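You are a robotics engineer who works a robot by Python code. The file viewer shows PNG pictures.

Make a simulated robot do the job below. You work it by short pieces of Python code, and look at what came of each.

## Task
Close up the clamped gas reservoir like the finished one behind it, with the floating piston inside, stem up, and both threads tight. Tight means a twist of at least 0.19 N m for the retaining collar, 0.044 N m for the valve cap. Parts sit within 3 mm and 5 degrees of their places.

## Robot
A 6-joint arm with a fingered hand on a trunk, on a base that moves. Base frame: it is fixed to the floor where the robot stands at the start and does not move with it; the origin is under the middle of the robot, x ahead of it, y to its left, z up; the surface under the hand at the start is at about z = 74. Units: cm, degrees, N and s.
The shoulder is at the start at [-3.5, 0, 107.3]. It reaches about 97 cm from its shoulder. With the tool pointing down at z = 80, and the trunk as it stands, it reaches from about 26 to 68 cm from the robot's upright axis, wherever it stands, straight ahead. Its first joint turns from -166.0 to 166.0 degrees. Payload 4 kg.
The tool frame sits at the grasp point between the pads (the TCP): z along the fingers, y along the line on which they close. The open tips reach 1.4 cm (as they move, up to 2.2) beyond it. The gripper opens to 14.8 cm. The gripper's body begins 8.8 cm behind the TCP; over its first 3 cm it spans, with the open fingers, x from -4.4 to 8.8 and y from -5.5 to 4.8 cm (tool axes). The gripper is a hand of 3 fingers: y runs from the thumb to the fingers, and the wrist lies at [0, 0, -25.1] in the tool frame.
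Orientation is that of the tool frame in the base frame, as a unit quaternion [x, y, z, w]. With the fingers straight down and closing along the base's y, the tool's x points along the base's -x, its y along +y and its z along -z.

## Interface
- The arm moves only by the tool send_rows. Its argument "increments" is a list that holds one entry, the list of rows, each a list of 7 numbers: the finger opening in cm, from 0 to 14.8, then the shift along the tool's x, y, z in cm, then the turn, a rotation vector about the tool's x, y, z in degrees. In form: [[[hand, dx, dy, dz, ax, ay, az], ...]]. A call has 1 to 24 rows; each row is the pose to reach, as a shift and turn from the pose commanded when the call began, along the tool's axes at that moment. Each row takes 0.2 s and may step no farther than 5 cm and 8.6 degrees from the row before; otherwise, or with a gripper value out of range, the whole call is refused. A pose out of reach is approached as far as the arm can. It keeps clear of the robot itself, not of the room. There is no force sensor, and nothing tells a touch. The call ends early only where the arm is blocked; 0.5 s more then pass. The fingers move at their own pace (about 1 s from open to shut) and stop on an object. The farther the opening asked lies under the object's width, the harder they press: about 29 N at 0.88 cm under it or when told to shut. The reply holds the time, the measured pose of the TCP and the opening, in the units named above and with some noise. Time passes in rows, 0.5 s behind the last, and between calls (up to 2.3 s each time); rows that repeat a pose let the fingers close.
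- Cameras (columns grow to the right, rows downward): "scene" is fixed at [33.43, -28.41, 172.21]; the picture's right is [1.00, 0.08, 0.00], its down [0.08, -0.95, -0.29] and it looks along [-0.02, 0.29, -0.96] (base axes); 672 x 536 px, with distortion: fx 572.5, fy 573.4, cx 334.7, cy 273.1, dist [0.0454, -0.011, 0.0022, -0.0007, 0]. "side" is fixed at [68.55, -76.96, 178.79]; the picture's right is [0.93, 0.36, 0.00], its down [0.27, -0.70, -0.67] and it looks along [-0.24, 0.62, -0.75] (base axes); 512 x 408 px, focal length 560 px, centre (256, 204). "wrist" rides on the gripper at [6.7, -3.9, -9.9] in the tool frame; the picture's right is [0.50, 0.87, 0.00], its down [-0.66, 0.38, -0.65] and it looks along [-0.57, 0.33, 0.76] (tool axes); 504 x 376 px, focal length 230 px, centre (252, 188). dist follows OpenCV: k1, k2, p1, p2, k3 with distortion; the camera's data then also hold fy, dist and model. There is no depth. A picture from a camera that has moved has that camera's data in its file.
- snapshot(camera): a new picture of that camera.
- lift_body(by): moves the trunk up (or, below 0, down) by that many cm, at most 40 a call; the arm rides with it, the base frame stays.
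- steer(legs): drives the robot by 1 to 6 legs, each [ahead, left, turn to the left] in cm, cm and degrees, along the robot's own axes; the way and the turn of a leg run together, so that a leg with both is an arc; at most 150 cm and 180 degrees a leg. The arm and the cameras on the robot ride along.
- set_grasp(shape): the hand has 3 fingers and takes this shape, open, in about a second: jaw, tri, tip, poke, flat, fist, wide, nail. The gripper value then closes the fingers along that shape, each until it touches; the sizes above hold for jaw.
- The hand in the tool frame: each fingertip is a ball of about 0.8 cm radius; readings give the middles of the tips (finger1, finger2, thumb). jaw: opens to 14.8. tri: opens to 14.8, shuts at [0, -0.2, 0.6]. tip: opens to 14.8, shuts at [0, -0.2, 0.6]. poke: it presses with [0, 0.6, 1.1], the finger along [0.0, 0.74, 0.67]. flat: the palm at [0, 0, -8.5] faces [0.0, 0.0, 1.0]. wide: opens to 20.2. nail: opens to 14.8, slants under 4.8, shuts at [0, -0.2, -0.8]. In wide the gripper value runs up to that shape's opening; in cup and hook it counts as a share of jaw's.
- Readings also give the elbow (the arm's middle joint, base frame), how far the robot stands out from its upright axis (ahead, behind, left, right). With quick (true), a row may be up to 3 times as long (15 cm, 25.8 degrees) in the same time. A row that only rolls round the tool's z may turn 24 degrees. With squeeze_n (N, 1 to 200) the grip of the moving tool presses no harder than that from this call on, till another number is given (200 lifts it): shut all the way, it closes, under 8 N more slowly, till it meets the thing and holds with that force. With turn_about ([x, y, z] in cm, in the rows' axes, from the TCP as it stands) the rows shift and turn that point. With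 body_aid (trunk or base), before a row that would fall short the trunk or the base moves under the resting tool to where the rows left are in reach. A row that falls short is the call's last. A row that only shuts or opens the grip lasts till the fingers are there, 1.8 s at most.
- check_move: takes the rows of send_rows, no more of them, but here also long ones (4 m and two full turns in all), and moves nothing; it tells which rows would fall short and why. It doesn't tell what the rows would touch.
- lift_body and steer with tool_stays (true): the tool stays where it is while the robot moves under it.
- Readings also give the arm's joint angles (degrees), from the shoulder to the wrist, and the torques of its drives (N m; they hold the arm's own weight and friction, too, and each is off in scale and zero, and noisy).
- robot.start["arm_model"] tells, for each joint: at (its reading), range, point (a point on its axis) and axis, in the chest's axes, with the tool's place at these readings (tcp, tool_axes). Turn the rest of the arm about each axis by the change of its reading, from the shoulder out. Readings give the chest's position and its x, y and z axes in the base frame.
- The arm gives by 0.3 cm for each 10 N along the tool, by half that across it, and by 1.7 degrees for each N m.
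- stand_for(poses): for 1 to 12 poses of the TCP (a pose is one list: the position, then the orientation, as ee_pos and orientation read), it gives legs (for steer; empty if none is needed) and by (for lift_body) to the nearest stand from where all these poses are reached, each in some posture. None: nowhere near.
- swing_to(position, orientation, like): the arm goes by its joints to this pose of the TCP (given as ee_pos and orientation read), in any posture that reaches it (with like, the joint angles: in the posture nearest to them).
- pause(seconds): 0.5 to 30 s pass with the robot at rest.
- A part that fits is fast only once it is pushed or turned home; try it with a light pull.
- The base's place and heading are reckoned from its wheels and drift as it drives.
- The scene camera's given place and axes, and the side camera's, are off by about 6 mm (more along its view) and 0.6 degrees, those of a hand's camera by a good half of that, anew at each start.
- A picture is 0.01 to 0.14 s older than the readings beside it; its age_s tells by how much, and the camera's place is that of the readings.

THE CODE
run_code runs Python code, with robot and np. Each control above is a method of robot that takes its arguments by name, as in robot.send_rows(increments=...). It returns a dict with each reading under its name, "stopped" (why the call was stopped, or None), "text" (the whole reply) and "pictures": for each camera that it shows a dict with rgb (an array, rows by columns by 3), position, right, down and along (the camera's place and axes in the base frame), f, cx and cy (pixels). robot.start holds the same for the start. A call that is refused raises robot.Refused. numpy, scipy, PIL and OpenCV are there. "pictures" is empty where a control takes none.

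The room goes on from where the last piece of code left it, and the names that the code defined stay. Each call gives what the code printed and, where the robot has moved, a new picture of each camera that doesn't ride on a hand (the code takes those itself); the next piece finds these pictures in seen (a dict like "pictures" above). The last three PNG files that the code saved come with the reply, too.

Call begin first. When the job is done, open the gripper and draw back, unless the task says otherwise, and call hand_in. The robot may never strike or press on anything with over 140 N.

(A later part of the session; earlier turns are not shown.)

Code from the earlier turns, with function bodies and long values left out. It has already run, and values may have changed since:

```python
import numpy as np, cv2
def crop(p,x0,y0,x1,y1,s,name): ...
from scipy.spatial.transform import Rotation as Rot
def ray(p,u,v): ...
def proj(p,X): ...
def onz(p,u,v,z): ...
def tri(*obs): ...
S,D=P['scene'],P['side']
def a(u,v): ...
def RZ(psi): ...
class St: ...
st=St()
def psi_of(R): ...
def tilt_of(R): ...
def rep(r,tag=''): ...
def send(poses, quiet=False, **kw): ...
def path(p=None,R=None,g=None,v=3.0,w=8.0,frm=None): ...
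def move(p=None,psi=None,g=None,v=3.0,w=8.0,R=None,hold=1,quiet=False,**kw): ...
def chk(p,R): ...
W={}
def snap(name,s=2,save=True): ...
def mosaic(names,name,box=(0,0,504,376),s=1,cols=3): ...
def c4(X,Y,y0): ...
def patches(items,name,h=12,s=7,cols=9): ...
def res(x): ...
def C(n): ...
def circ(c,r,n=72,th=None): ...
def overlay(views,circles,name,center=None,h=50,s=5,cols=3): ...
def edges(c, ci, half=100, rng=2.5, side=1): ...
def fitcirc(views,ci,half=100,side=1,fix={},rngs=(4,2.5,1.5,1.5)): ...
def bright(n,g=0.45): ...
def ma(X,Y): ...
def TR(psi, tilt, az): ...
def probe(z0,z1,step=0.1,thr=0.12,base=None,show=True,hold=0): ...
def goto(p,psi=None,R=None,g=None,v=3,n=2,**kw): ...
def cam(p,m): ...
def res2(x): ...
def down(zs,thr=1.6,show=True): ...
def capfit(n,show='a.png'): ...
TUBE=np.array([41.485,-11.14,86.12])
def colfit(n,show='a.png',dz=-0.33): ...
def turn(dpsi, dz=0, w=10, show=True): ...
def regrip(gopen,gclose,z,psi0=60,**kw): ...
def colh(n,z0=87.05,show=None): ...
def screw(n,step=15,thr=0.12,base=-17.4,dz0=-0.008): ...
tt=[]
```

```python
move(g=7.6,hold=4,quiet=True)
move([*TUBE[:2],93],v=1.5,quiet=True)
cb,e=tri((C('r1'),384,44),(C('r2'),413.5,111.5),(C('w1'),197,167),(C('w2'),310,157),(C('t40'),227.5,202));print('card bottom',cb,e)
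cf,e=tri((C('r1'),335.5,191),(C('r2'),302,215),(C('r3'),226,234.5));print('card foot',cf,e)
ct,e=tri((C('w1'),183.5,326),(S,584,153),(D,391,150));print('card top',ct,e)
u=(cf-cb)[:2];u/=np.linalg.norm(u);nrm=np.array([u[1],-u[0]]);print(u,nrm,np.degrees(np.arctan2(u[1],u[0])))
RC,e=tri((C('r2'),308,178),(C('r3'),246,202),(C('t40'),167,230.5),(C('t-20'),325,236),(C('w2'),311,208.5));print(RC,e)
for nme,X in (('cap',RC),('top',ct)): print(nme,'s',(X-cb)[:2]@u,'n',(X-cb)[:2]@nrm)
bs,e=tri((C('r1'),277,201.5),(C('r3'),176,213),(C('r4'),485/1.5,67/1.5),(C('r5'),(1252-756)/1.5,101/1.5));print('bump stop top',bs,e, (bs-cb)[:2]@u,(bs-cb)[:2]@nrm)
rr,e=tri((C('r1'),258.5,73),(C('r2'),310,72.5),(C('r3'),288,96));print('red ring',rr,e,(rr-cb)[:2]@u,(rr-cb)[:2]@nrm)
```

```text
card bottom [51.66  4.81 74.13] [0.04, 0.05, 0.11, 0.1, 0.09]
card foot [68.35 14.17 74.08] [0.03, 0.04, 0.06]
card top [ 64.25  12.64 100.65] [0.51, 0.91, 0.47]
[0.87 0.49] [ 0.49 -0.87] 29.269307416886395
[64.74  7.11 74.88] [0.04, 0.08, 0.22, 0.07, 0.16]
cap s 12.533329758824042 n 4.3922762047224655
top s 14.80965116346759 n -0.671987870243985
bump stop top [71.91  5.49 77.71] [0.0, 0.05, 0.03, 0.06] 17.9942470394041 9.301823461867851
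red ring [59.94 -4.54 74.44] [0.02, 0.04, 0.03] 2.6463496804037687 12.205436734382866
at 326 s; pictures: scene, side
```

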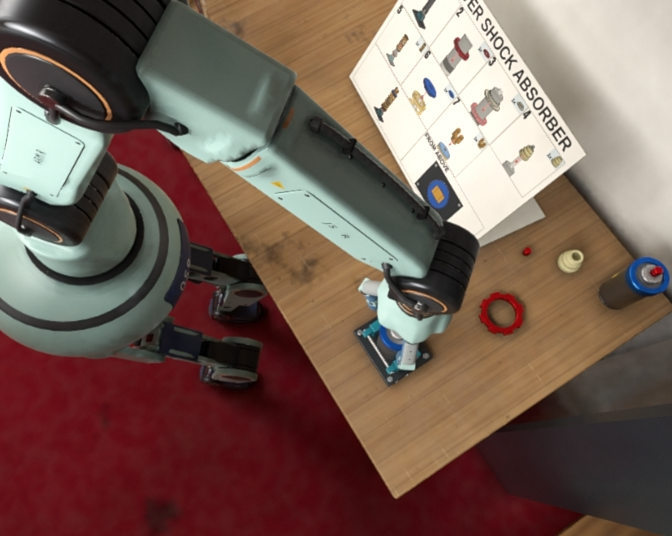

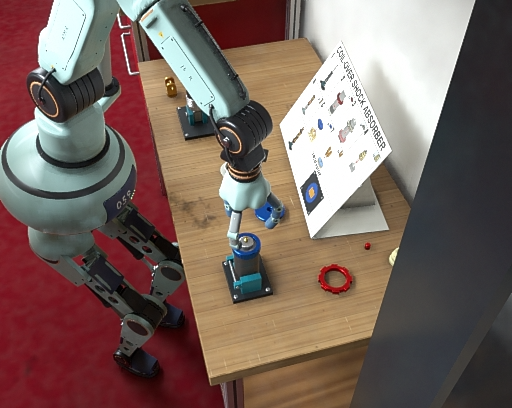

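```python
RC=np.array([64.73,7.1])
n3=np.r_[nrm,0]
Rt=TR(29.3,9,119.3); print(Rt.as_matrix()[:,2])
move([52,-9,95],psi=-50,g=3.0,quiet=True)
move(psi=29.3,w=15,quiet=True)
print(chk([*RC,75.8],Rt))
move(np.r_[RC,90]+8*n3,R=Rt,quiet=True)
move(np.r_[RC,82]+6*n3,v=2,quiet=True)
r=move(np.r_[RC,79.5]+2.5*n3,v=1,hold=3); print(r['text'])
snap('m0')
```

```text
[-0.08  0.14 -0.99]
every row is in reach
fingertips at the last pose, as now bent (base frame): [[62.4, 7.3, 75.3], [65.9, 9.2, 75.3], [65.8, 5.3, 74.7]]
 t 334.4 pos [64.11, 3.92, 79.96] err [-1.84 -1.    0.46] psi 29.2 rerr [-0.91 -0.56 -0.14] g 3.01 
time: 334.4
ee_pos: [64.11, 3.92, 79.96]
orientation: [-0.251, 0.965, 0.067, -0.017]
grip_width: 3.01
shape: jaw
fingertips: [[2.04, 1.18, 0.57], [-2.03, 1.12, 0.67], [0.01, -2.37, 0.66]]
joint angles: [-0.7, 60.2, 0.0, 45.9, 7.4, 68.1, -121.6]
joint torques: [0.16, -26.55, -0.56, -7.41, 0.1, 0.21, -0.08]
elbow: [33.19, 0.25, 116.62]
joints allow a turn about the tool's z of: [290.0, -50.0]
trunk travel left (down, up): [-22.5, 9.2]
robot x, y, heading: [0.08, -0.07, 0.1]
stands out: [70.1, 30.3, 35.1, 26.0]
chest position: [-6.53, 0.09, 107.6]
chest axes: [[0.9855, 0.0, -0.1694], [0.0, 1.0, 0.0], [0.1694, 0.0, 0.9855]]
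at 334 s; pictures: scene, side, m0.png
```

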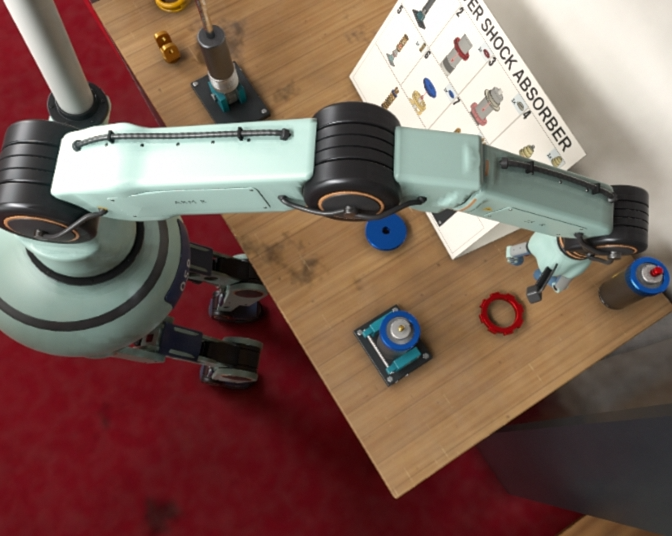

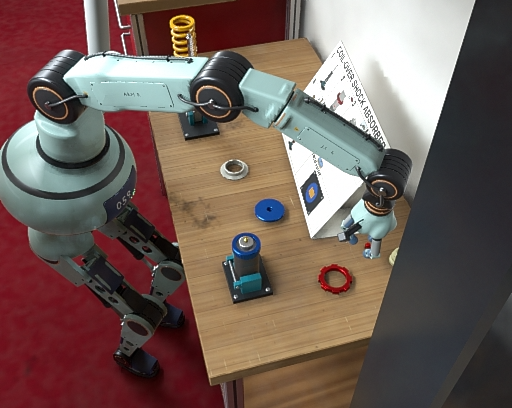

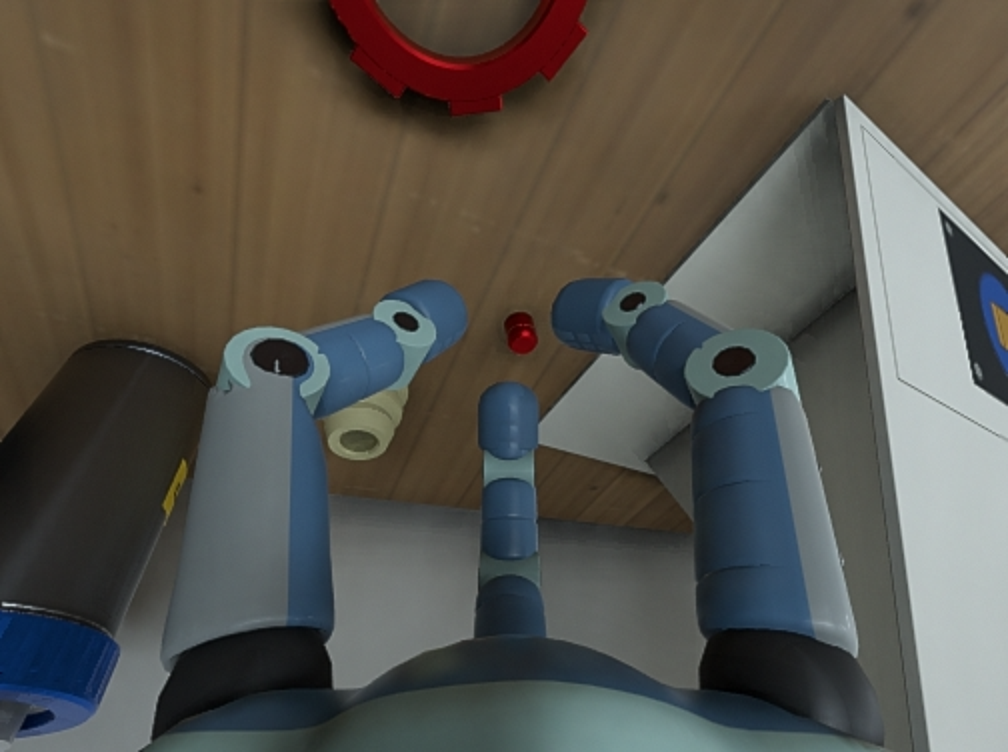

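```python
LOG=[]
_send=send
def send(poses,quiet=False,**kw):
    r=None
    for i in range(0,len(poses),24):
        r=_send(poses[i:i+24],quiet=True,**kw)
        e=np.array(r['ee_pos'])-st.p; re=np.degrees((Rot.from_quat(r['orientation'])*st.R.inv()).as_rotvec())
        LOG.append((st.p.copy(),e,re))
        extra=[l for l in r['text'].split('\n') if l.split(':')[0] not in KNOWN]
        if extra: print('NOTE',extra)
        if np.linalg.norm(e)>0.6 and not st.loose: print(r['text']); raise RuntimeError('off track')
    if not quiet: rep(r)
    return r
KNOWN={l.split(':')[0] for l in st.last['text'].split('\n')}
st.loose=False
OFF=np.array([-0.02,0.10,0.03])
st.p=np.array(st.last['ee_pos'])-OFF; st.R=Rot.from_quat(st.last['orientation'])
def resync():
    e=np.mean([l[1] for l in LOG],0)-OFF; re=np.mean([l[2] for l in LOG],0)
    print('resync',len(LOG),e,re,'sd',np.std([l[1] for l in LOG],0),np.std([l[2] for l in LOG],0))
    st.p=st.p+e; st.R=Rot.from_rotvec(np.radians(re))*st.R; LOG.clear()
base=st.p.copy()
for k,(d,ps) in enumerate([((0,0,1),20),((-1,-1,1),10),((-1,-1,0),0),((0,-1,1),15),((-1,0,1.5),25),((0,-.5,.5),35),((-.5,-1,1),40),((0,0,0),29.3)]):
    move(base+np.array(d),R=TR(ps,9,119.3),hold=1,quiet=True)
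resync()
for z in (79.5,77.5,75.7): print(z,chk([*RC,z],Rt))
```

```text
resync 8 [ 0.   -0.07 -0.06] [ 0.05 -0.02  0.16] sd [0.06 0.05 0.05] [0.11 0.11 0.1 ]
79.5 every row is in reach
fingertips at the last pose, as now bent (base frame): [[62.4, 7.3, 79.1], [65.9, 9.2, 79.1], [65.8, 5.3, 78.6]]
77.5 every row is in reach
fingertips at the last pose, as now bent (base frame): [[62.3, 7.3, 77.1], [65.9, 9.2, 77.1], [65.8, 5.3, 76.6]]
75.7 every row is in reach
fingertips at the last pose, as now bent (base frame): [[62.3, 7.3, 75.3], [65.9, 9.2, 75.3], [65.8, 5.3, 74.8]]
at 341 s; pictures: scene, side
```

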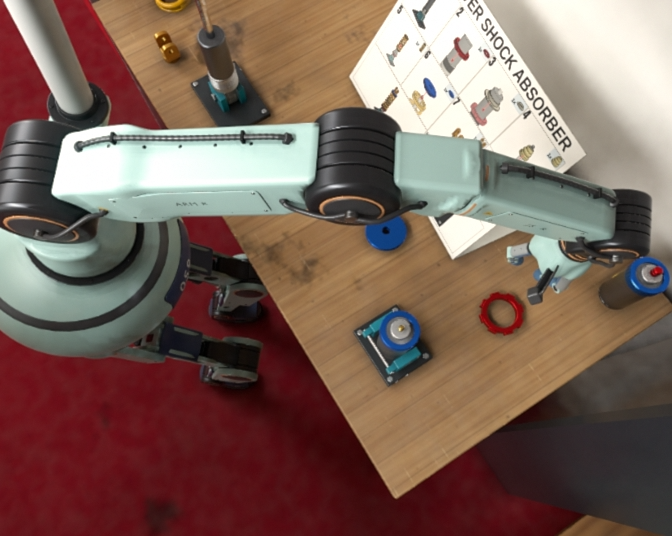

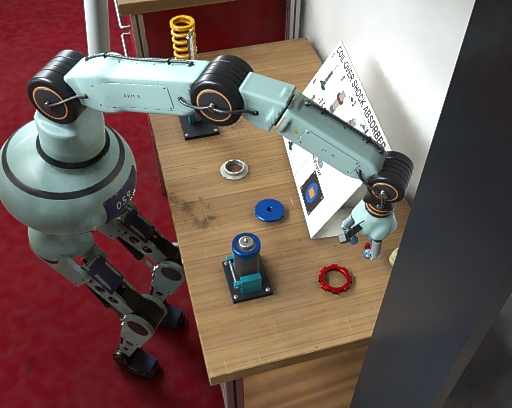

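```python
zt=Rt.as_matrix()[:,2]
G=np.r_[RC,75.2]-0.6*zt; print(G)
r=move(G+[0,0,3]+1.2*n3,v=0.7,g=2.3,hold=1); print(r['joint torques'])
r=move(G+[0,0,2.6],v=0.4,hold=3); print(r['joint torques'])
p=snap('m1')
overlay(['m1'],[[*RC,74.05,0.6],[*RC,75.5,0.5]],'b.png',h=40,s=10,cols=1)
```

```text
[64.78  7.02 75.79]
 t 342.4 pos [65.29, 6.04, 78.73] err [-0.07  0.07 -0.06] psi 29.4 rerr [-0.01 -0.08 -0.05] g 2.21 
[-0.73, -27.03, -0.69, -7.14, 0.21, 0.06, -0.05]
 t 343.9 pos [64.72, 7.11, 78.47] err [-0.06  0.09  0.08] psi 29.4 rerr [ 0.1  -0.05 -0.06] g 2.23 
[-0.08, -27.11, -0.75, -7.42, 0.12, 0.16, -0.09]
at 344 s; pictures: scene, side, m1.png, b.png
```

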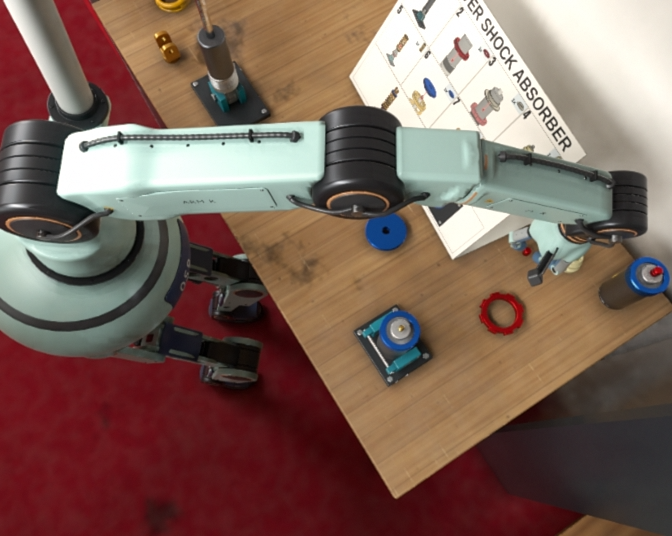

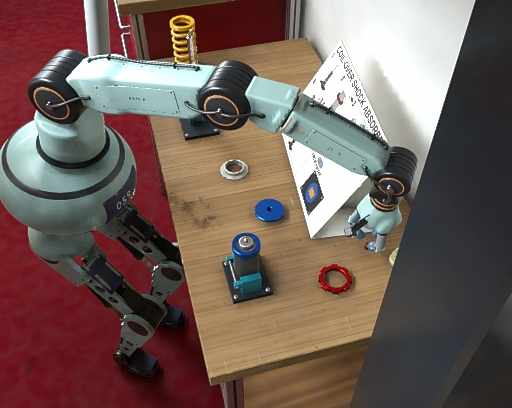

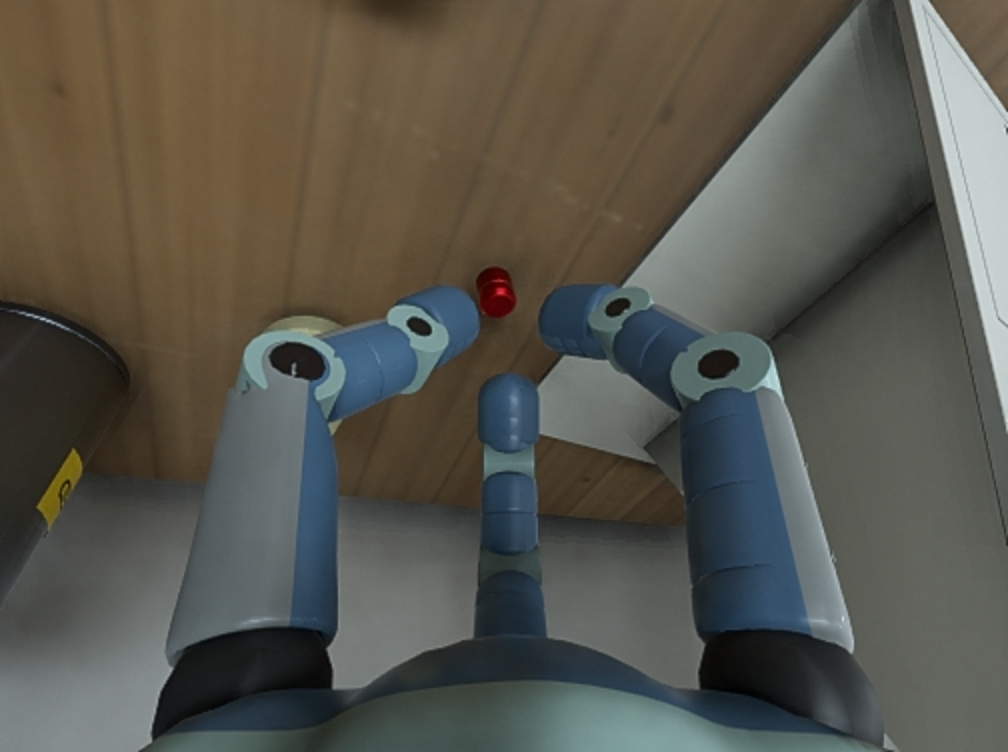

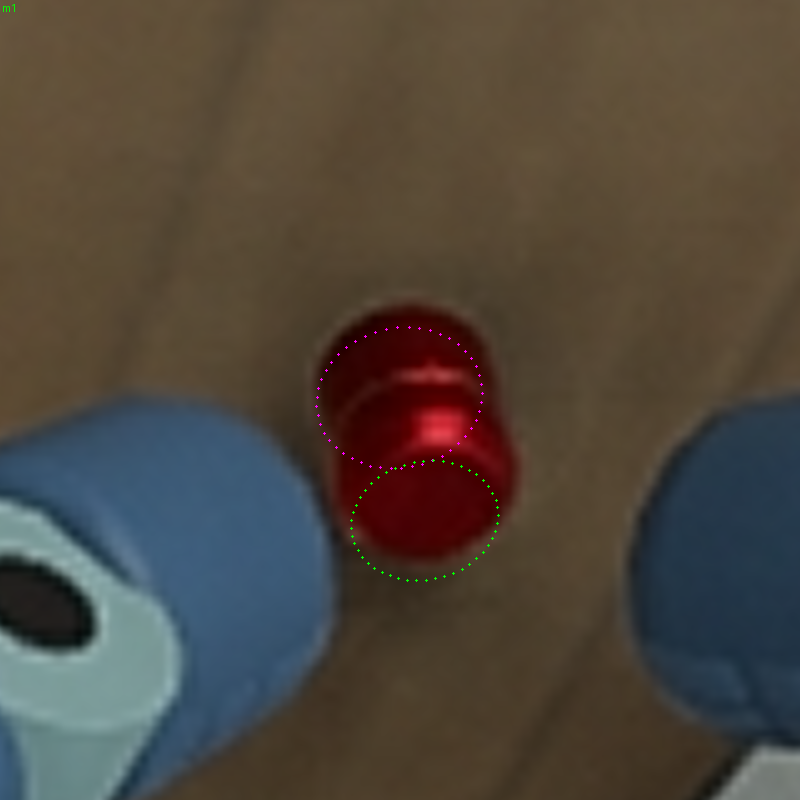

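```python
c=C('m1'); al=c['along'].copy(); al[2]=0; al/=np.linalg.norm(al)
G=G-0.08*al
move(G+[0,0,1.0],v=0.5,hold=2,quiet=True)
snap('m2',save=False)
down([76.6,76.4,76.2,76.05,75.95,75.85,75.78],thr=1.3)
snap('m3',save=False)
RC2=RC-0.08*al[:2]
overlay(['m2','m3'],[[*RC2,73.92,0.6],[*RC2,75.38,0.5]],'a.png',h=40,s=9,cols=2)
```

```text
z 76.60 err [-0.06 -0.02  0.07] tq [-0.01, -27.42, -0.86, -7.11, 0.11, 0.05, -0.07] g 2.23
z 76.40 err [-0.07  0.05  0.05] tq [-0.12, -27.62, -0.62, -7.22, 0.11, 0.07, -0.08] g 2.23
z 76.20 err [-0.    0.14  0.1 ] tq [-0.16, -27.54, -0.76, -7.28, 0.13, 0.06, -0.09] g 2.23
z 76.05 err [-0.    0.25  0.02] tq [-0.12, -27.37, -0.84, -7.25, 0.12, 0.07, -0.05] g 2.23
z 75.95 err [-0.02  0.07  0.11] tq [0.02, -27.54, -0.73, -7.34, 0.17, 0.08, -0.11] g 2.23
z 75.85 err [0.01 0.06 0.02] tq [0.15, -27.21, -0.71, -7.57, 0.15, 0.06, -0.11] g 2.23
z 75.78 err [0.02 0.05 0.09] tq [-0.02, -27.87, -0.66, -7.15, 0.11, 0.08, -0.07] g 2.24
at 349 s; pictures: scene, side, a.png
```

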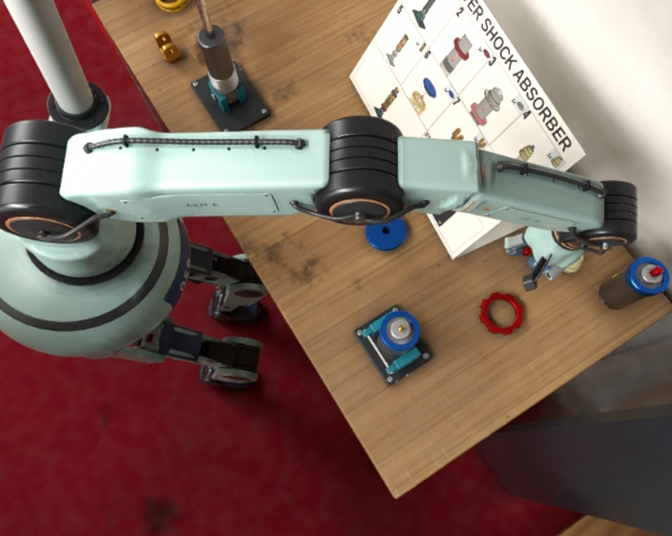

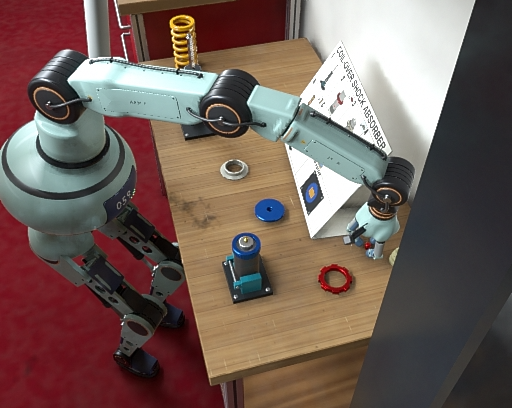

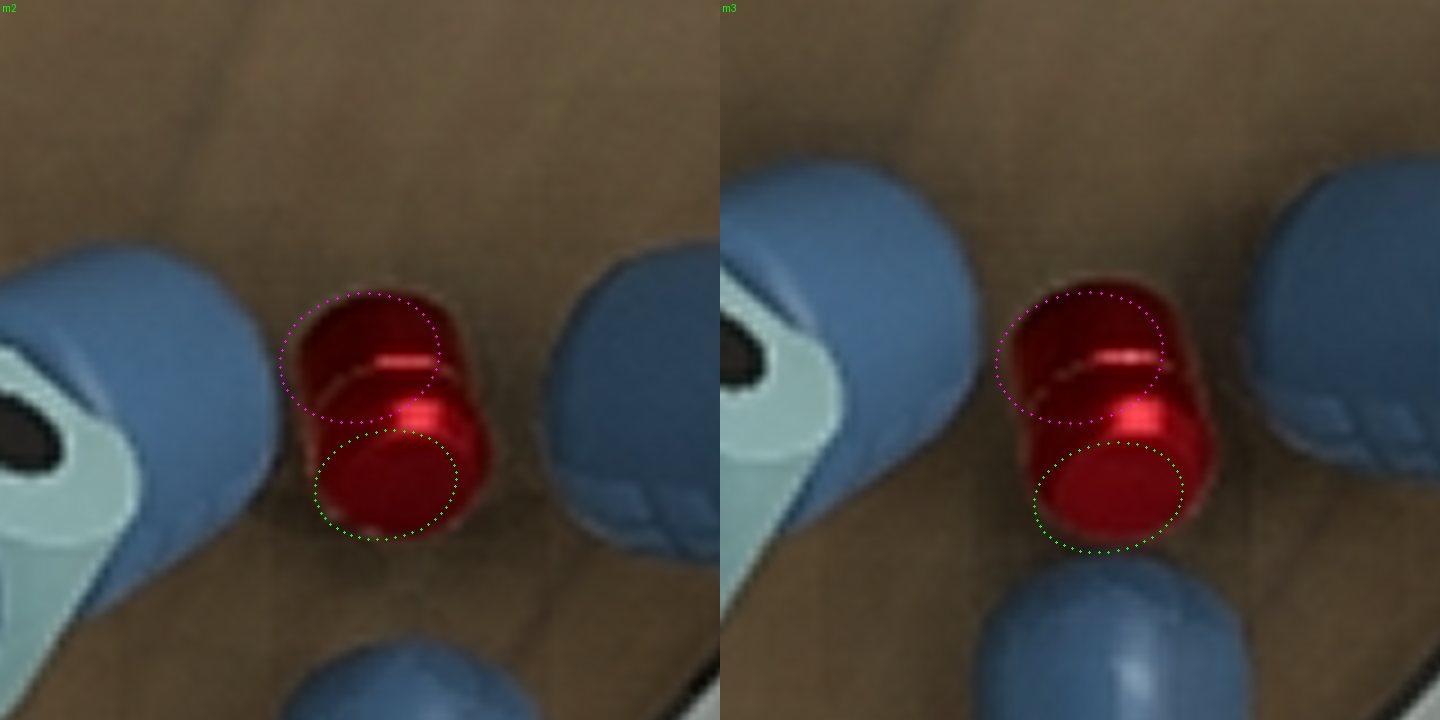

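```python
r=move(g=0,hold=8,squeeze_n=7); print(r['fingertips'],r['joint torques'])
snap('m4',save=False)
r=move(st.p+[0,0,1.2],v=0.3,hold=2); print(r['fingertips'])
snap('m5',save=False)
mosaic(['m3','m4','m5'],'a.png',(217,130,292,215),7)
```

```text
t 351.2 pos [64.76, 6.98, 75.82] err [0.02 0.04 0.04] psi 29.4 rerr [ 0.1  -0.05 -0.06] g 1.05 
[[1.11, 0.59, 0.56], [-1.08, 0.57, 0.47], [-0.09, -1.23, 0.35]] [-0.2, -27.63, -0.72, -7.21, 0.12, 0.16, -0.06]
 t 352.7 pos [64.76, 7.08, 76.99] err [0.02 0.14 0.01] psi 29.4 rerr [ 0.1  -0.05 -0.06] g 1.01 
[[1.11, 0.59, 0.56], [-1.08, 0.57, 0.47], [0.0, -1.27, 0.62]]
at 353 s; pictures: scene, side, a.png
```

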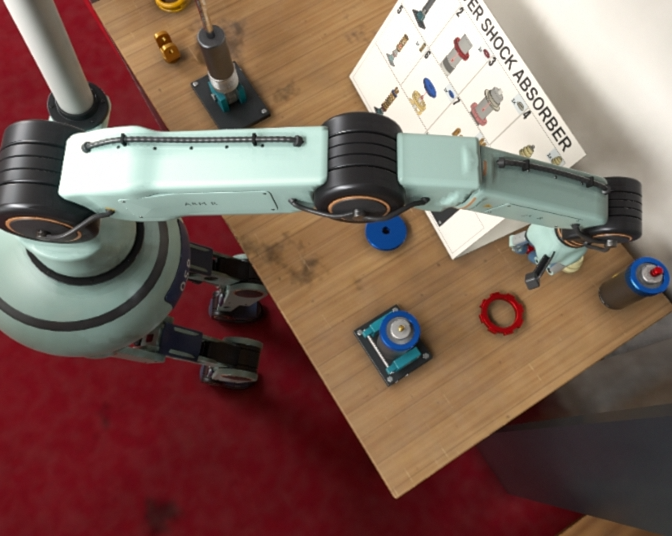

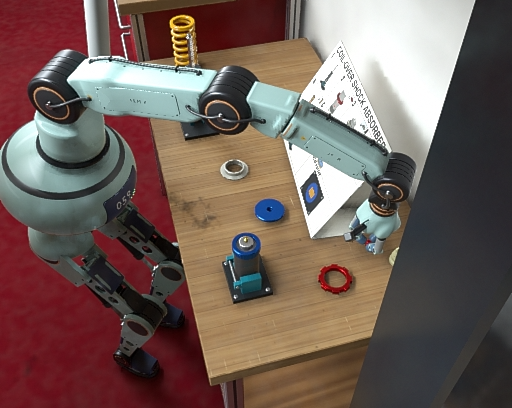

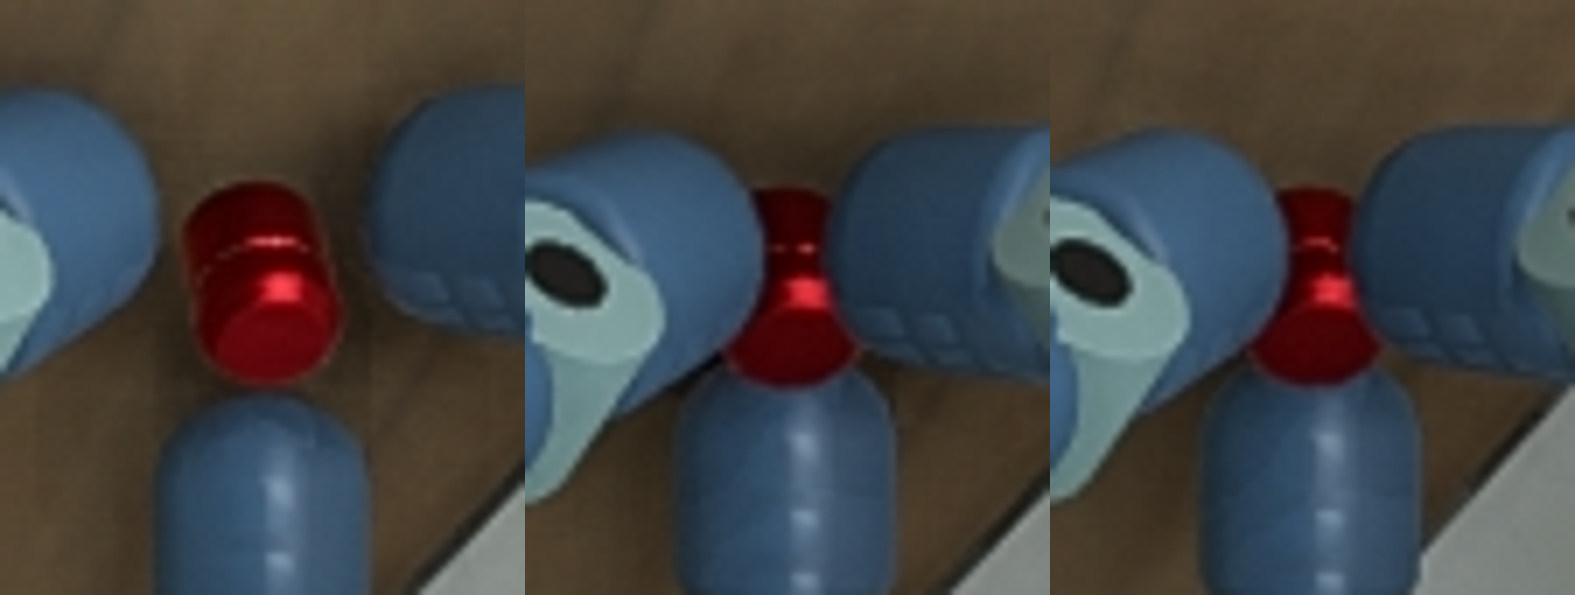

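```python
move([63.5,4.0,79],v=0.8,quiet=True)
move([55,-13,79],v=1.5,quiet=True)
R5=TR(29.3,5.5,119.3)
move([55,-13,76.5],R=R5,v=0.7,w=2,hold=2)
snap('m6',save=False)
down([76.3,76.15,76.0,75.9,75.8,75.72,75.65],thr=1.0)
snap('m7',save=False)
move(g=2.2,hold=5)
snap('m8',save=False)
mosaic(['m6','m7','m8'],'a.png',(217,130,292,215),7)
```

```text
t 358.6 pos [54.87, -12.89, 76.68] err [-0.13  0.11  0.18] psi 29.3 rerr [ 0.01  0.23 -0.05] g 1.01 
z 76.30 err [-0.07  0.15  0.14] tq [0.9, -24.99, -0.66, -6.02, 0.03, 0.1, -0.07] g 0.99
z 76.15 err [-0.06  0.15  0.09] tq [1.01, -24.6, -0.55, -6.35, 0.05, 0.05, -0.1] g 1.03
z 76.00 err [-0.06  0.17  0.02] tq [1.03, -24.78, -0.7, -6.18, 0.06, 0.04, -0.1] g 1.03
z 75.90 err [-0.18  0.14 -0.05] tq [0.76, -24.71, -0.58, -6.26, 0.05, 0.07, -0.09] g 1.03
z 75.80 err [-0.13  0.19  0.05] tq [0.93, -24.6, -0.86, -6.35, 0.05, 0.06, -0.08] g 1.03
z 75.72 err [-0.06  0.13  0.09] tq [0.93, -24.72, -0.57, -5.99, 0.05, 0.07, -0.09] g 1.03
z 75.65 err [-0.06  0.13  0.16] tq [0.82, -24.66, -0.49, -5.97, 0.04, 0.1, -0.07] g 1.05
 t 363.9 pos [54.93, -12.87, 75.81] err [-0.07  0.13  0.16] psi 29.4 rerr [0.01 0.22 0.06] g 2.23
at 364 s; pictures: scene, side, a.png
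```

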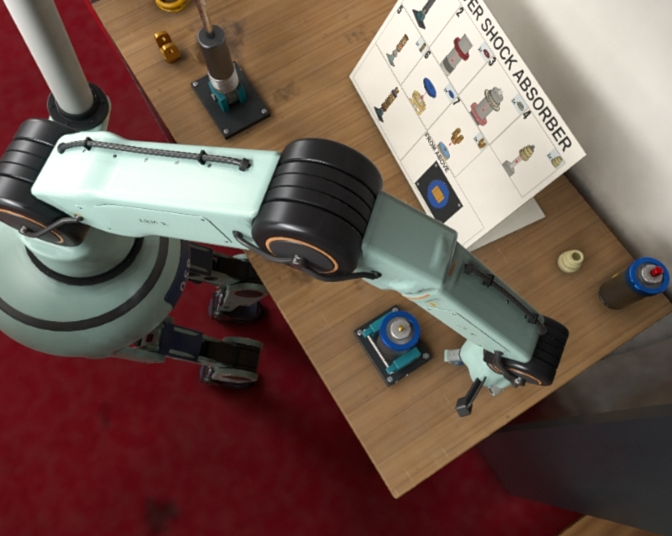

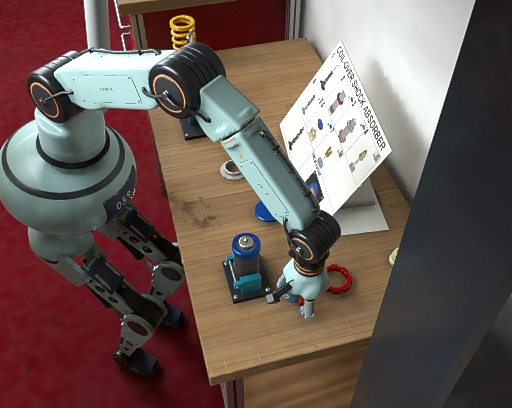

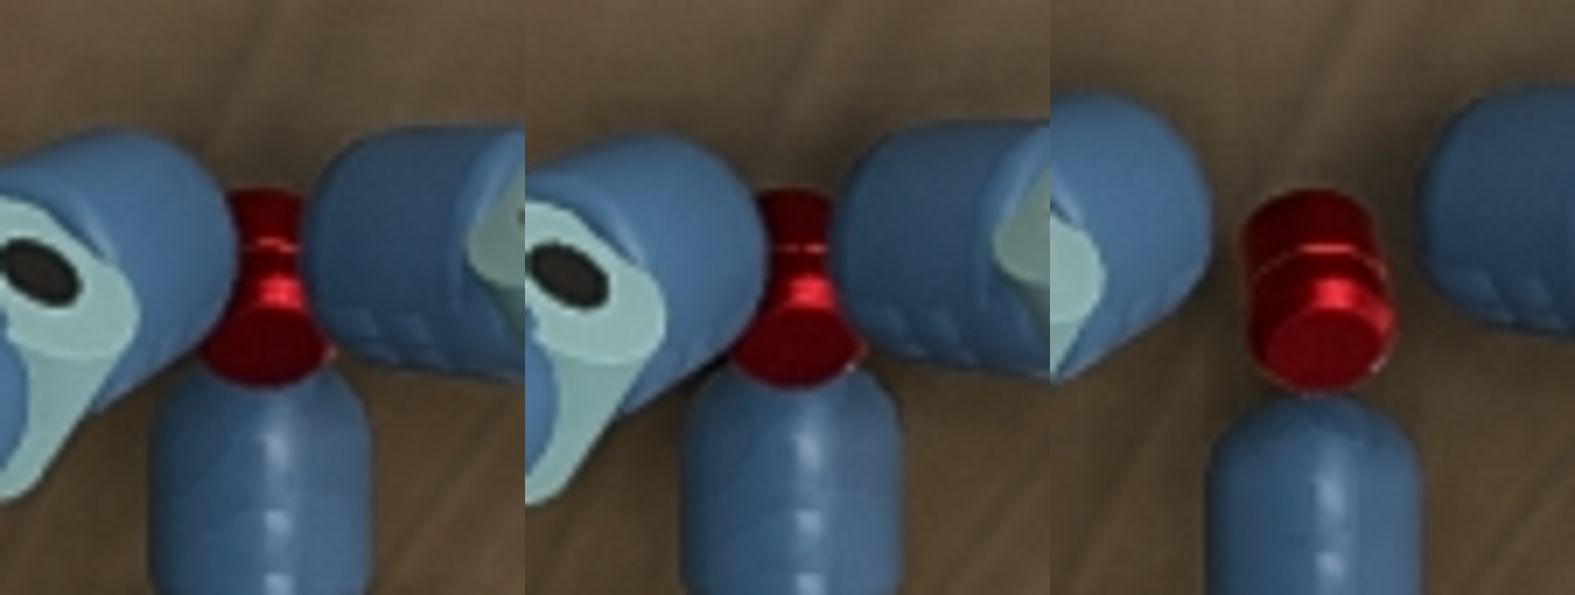

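```python
move([55,-13,79],v=0.8,quiet=True)
move([55,-13,93],psi=40,v=3,quiet=True)
move([*TUBE[:2],93],g=6,quiet=True)
move([*TUBE[:2],90.3],v=1,hold=2,quiet=True)
VN2=[]
for psi in (40,-20,-80,-140,-200,-260):
    move(psi=psi,w=20,hold=3,quiet=True); snap('v%d'%psi,save=False); VN2.append('v%d'%psi)
st.psi=-260
print(len(LOG),np.mean([l[1] for l in LOG],0),np.mean([l[2] for l in LOG],0))
print(np.mean([l[1] for l in LOG[-12:]],0),np.mean([l[2] for l in LOG[-12:]],0))
co=fitcirc(VN2,[*TUBE[:2],86.85,2.96],half=90,rngs=(2.5,1.5,1.2))
bo=fitcirc(VN2,[*TUBE[:2],87.58,1.41],half=180,rngs=(2,1.5,1.2))
overlay(VN2,[[*bo[:2],88.8,.35],bo,co],'a.png',h=32,s=8)
```

```text
33 [-0.05  0.11  0.04] [ 0.04  0.06 -0.03]
[-0.04  0.12  0.01] [-0.02  0.1  -0.06]
circle [41.461, -11.129, 86.751, 2.964] mad 0.020 215
circle [41.45, -11.14, 87.533, 1.427] mad 0.028 347
at 378 s; pictures: scene, side, a.png
```

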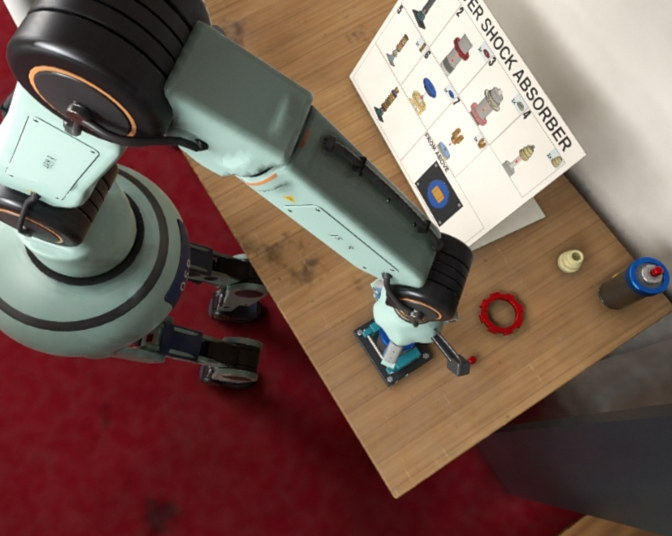

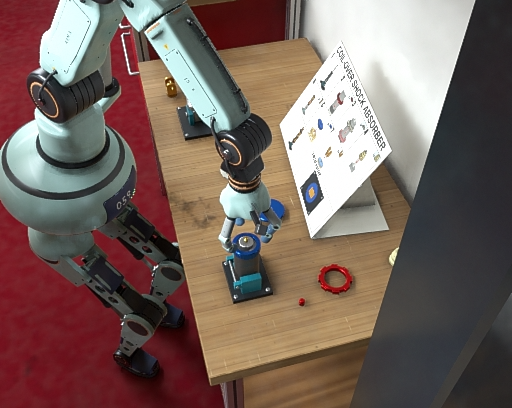

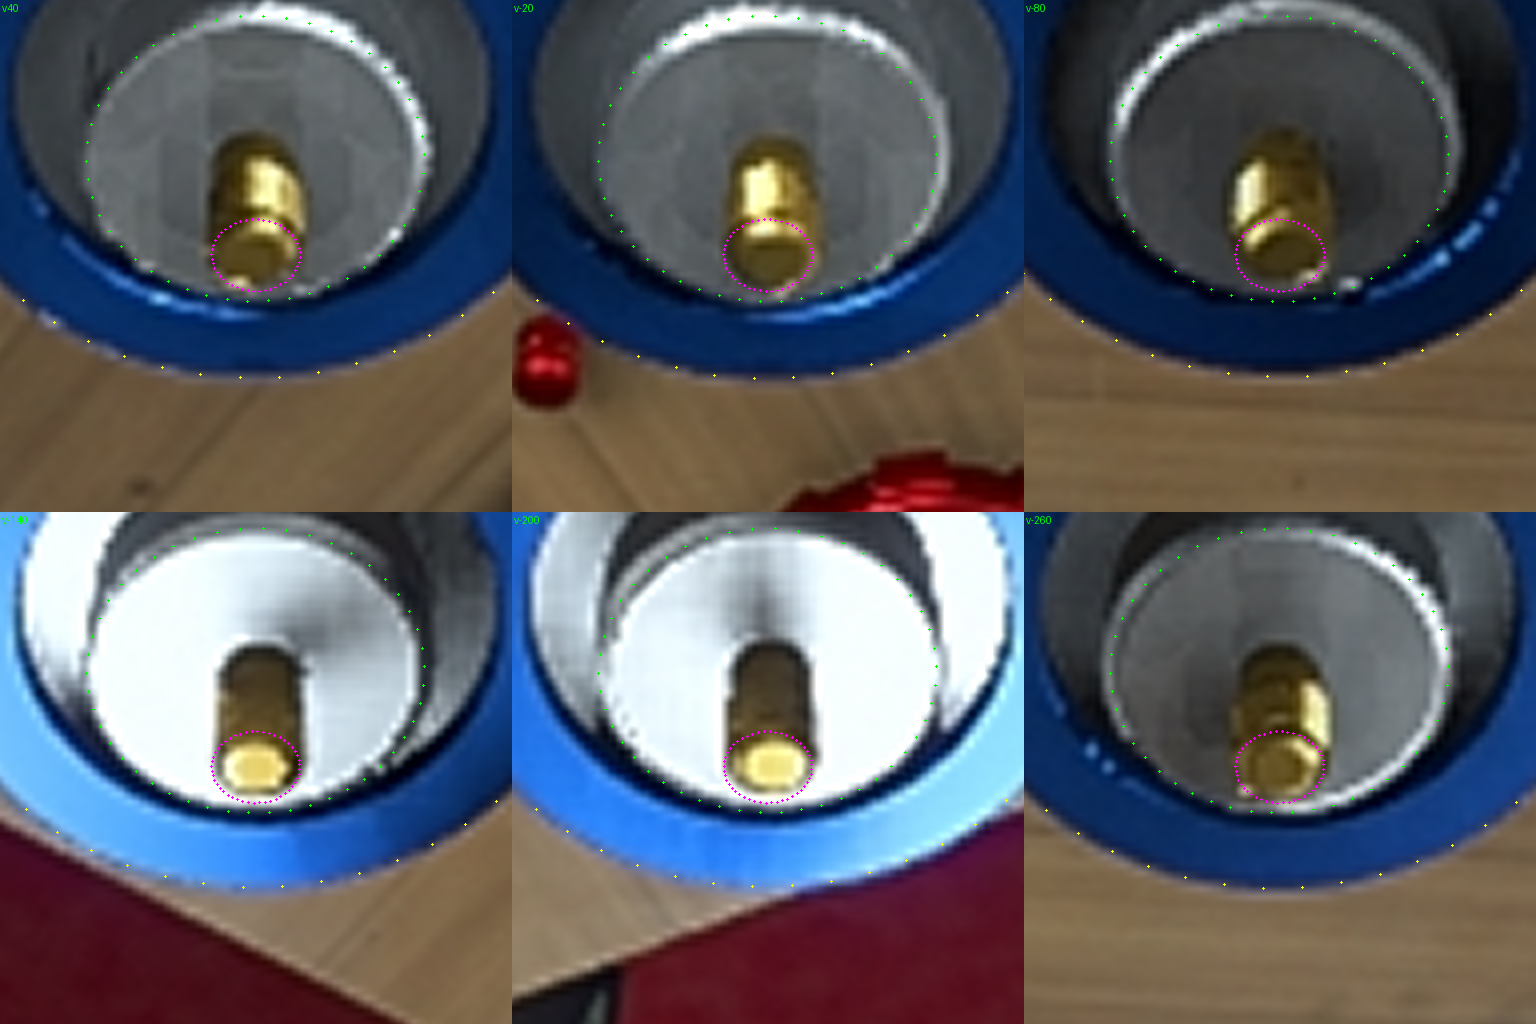

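```python
VAL=np.array([41.46,-11.135])
move([*VAL,93],quiet=True)
move([54.95,-12.92,93],psi=-200,g=3,quiet=True)
move([54.95,-12.92,79],hold=3,quiet=True)
QN=[]
for psi in (-200,-110,-20,55):
    move(psi=psi,w=20,hold=3,quiet=True); snap('q%d'%psi,save=False); QN.append('q%d'%psi)
st.psi=55
def redmask(rgb):
    a=rgb.astype(float); return (a[...,0]-1.9*a[...,1]>6)&(a[...,0]>15)
def capcent(n,X,h=22):
    c=C(n);u,v=proj(c,X)[0].astype(int); m=redmask(c['rgb'][v-h:v+h,u-h:u+h]); ys,xs=np.nonzero(m)
    return (c,u-h+xs.mean()+.5,v-h+ys.mean()+.5)
X,e=tri(*[capcent(n,[54.95,-12.92,74.7]) for n in QN]);print(X,e)
overlay(QN,[[*X[:2],73.92,0.62],[*X[:2],75.38,0.45]],'a.png',center=X,h=22,s=9,cols=4)
```

```text
[ 54.9  -12.9   74.44] [0.06, 0.02, 0.07, 0.03]
at 388 s; pictures: scene, side, a.png
```

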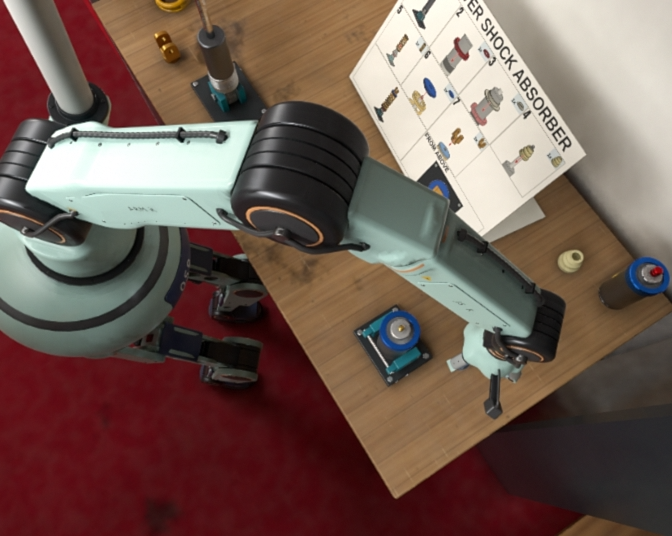

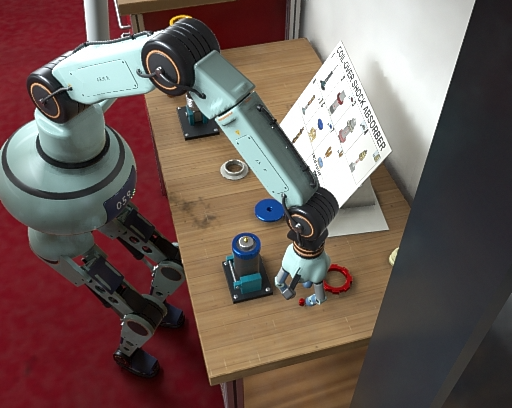

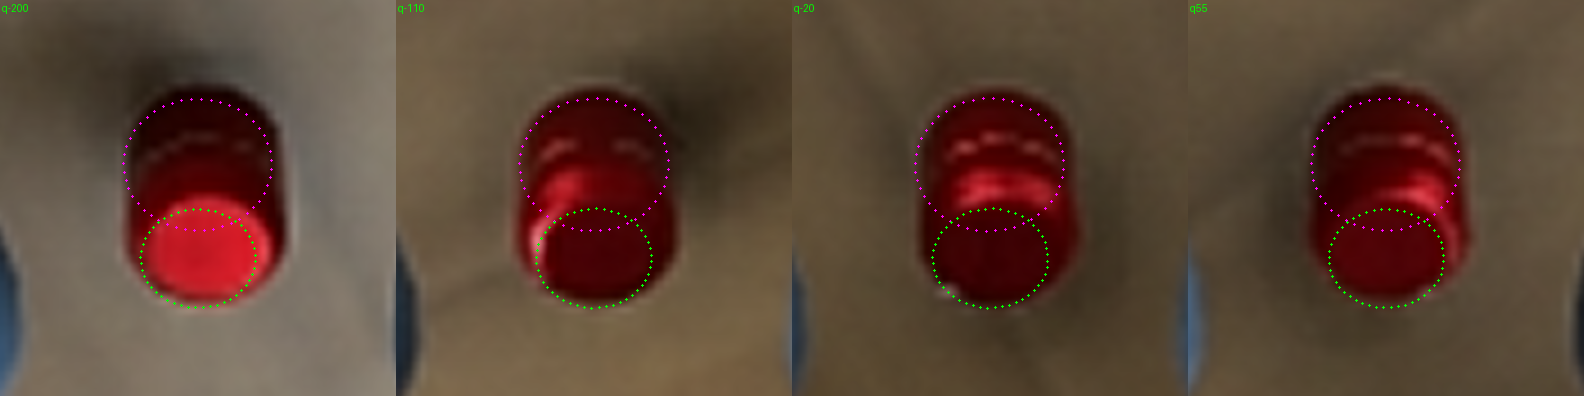

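```python
RC3=np.array([54.9,-12.9])
move([*RC3,76.3],g=2.1,v=0.8,hold=2,quiet=True)
down([76.1,75.9,75.75,75.65,75.57],thr=1.0)
snap('n0',save=False)
r=move(g=0.65,hold=6,squeeze_n=14); print(r['fingertips'],r['joint torques'])
snap('n1',save=False)
r=move([*RC3,77],v=0.3,hold=2); print(r['fingertips'])
snap('n2',save=False)
mosaic(['n0','n1','n2'],'a.png',(217,130,292,215),7)
```

```text
z 76.10 err [0.05 0.11 0.08] tq [1.07, -24.02, -0.58, -6.02, 0.0, -0.04, -0.08] g 2.18
z 75.90 err [0.03 0.09 0.07] tq [0.91, -24.44, -0.87, -5.89, 0.01, -0.04, -0.09] g 2.2
z 75.75 err [ 0.05  0.03 -0.02] tq [1.09, -24.2, -0.76, -6.05, 0.03, 0.02, -0.12] g 2.2
z 75.65 err [0.06 0.1  0.08] tq [0.71, -24.26, -0.69, -5.68, -0.1, -0.04, -0.04] g 2.2
z 75.57 err [ 0.03  0.08 -0.06] tq [0.87, -24.12, -0.64, -6.06, 0.0, -0.06, -0.11] g 2.2
 t 393.6 pos [54.93, -12.83, 75.52] err [ 0.03  0.07 -0.05] psi 54.8 rerr [ 0.05  0.15 -0.23] g 1.22 
[[1.11, 0.61, 0.47], [-1.01, 0.53, 0.47], [0.09, -1.16, 0.53]] [1.04, -24.3, -0.63, -5.99, -0.01, 0.01, -0.08]
 t 395.1 pos [54.88, -12.76, 77.06] err [-0.02  0.14  0.06] psi 54.8 rerr [ 0.05  0.15 -0.23] g 1.21 
[[1.11, 0.61, 0.47], [-1.01, 0.53, 0.47], [0.09, -1.16, 0.53]]
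at 395 s; pictures: scene, side, a.png
```

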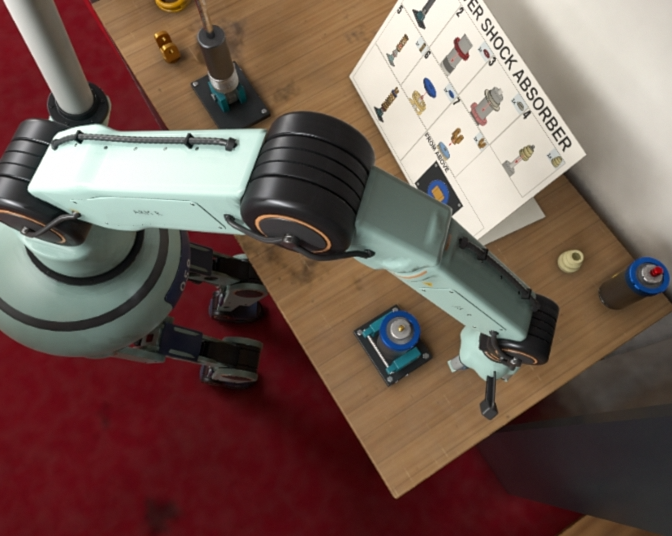

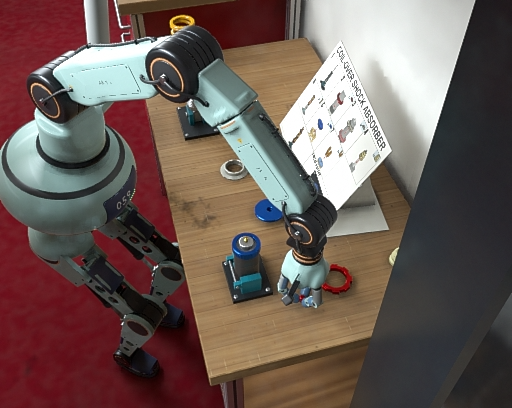

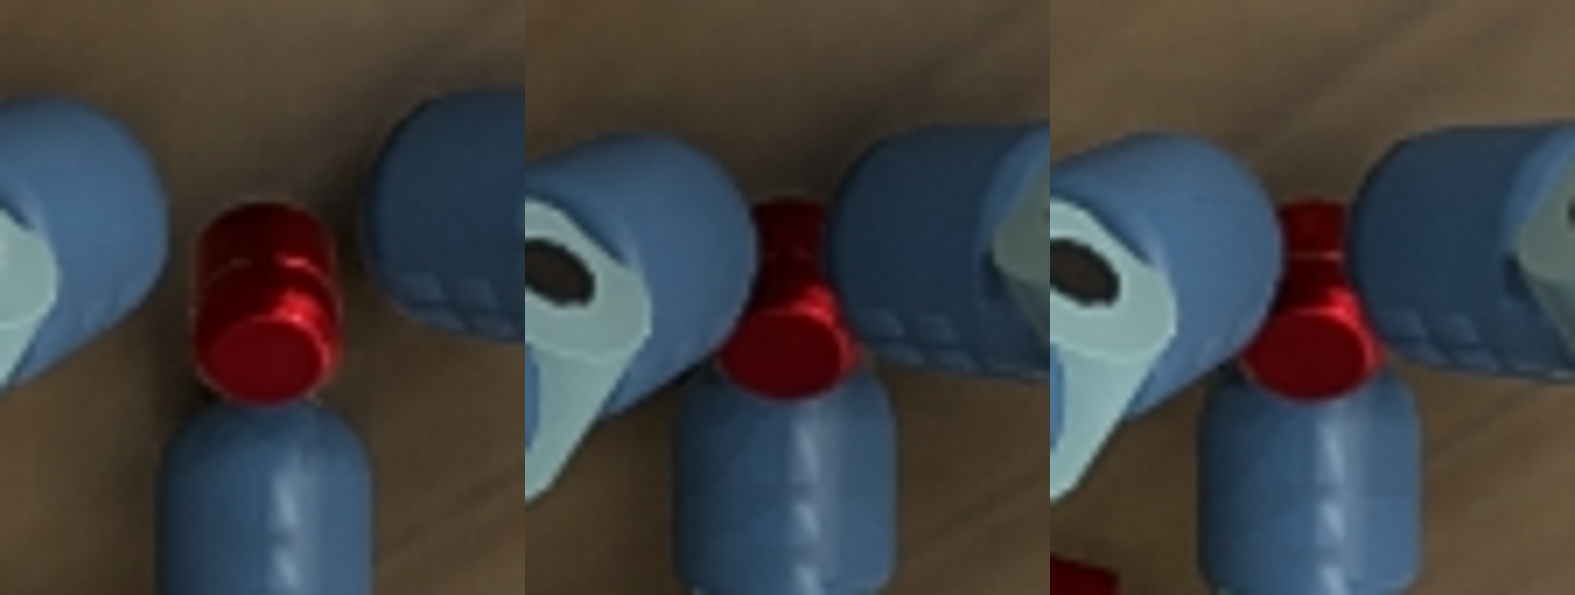

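```python
move([*RC3,93.5],v=2,quiet=True)
move([*VAL,93.5],v=2,quiet=True)
move([*VAL,91.7],v=0.6,hold=3); snap('n3',save=False)
r=move([*VAL,90.85],v=0.4,hold=3); snap('n4',save=False); print(r['joint torques'],r['fingertips'])
ims=[]
for n in('n3','n4'):
    z=W[n]['cp'][2]
    overlay([n],[[*VAL,88.78,.35],[*VAL,87.53,.35],[*VAL,z-1.68,.62],[*VAL,z-0.22,.45],[*VAL,87.53,1.42]],n+'.png',center=[*VAL,z-2],h=35,s=12,cols=1)
```

```text
t 400.6 pos [41.4, -11.01, 91.79] err [-0.06  0.12  0.09] psi 54.8 rerr [ 0.05  0.15 -0.23] g 1.25 
 t 401.9 pos [41.42, -10.91, 90.91] err [-0.04  0.22  0.06] psi 54.8 rerr [ 0.05  0.15 -0.23] g 1.25 
[0.69, -17.04, -0.59, -5.76, 0.0, 0.07, -0.08] [[0.97, 0.62, 0.49], [-1.01, 0.53, 0.47], [0.09, -1.16, 0.53]]
at 402 s; pictures: scene, side, n3.png, n4.png
```

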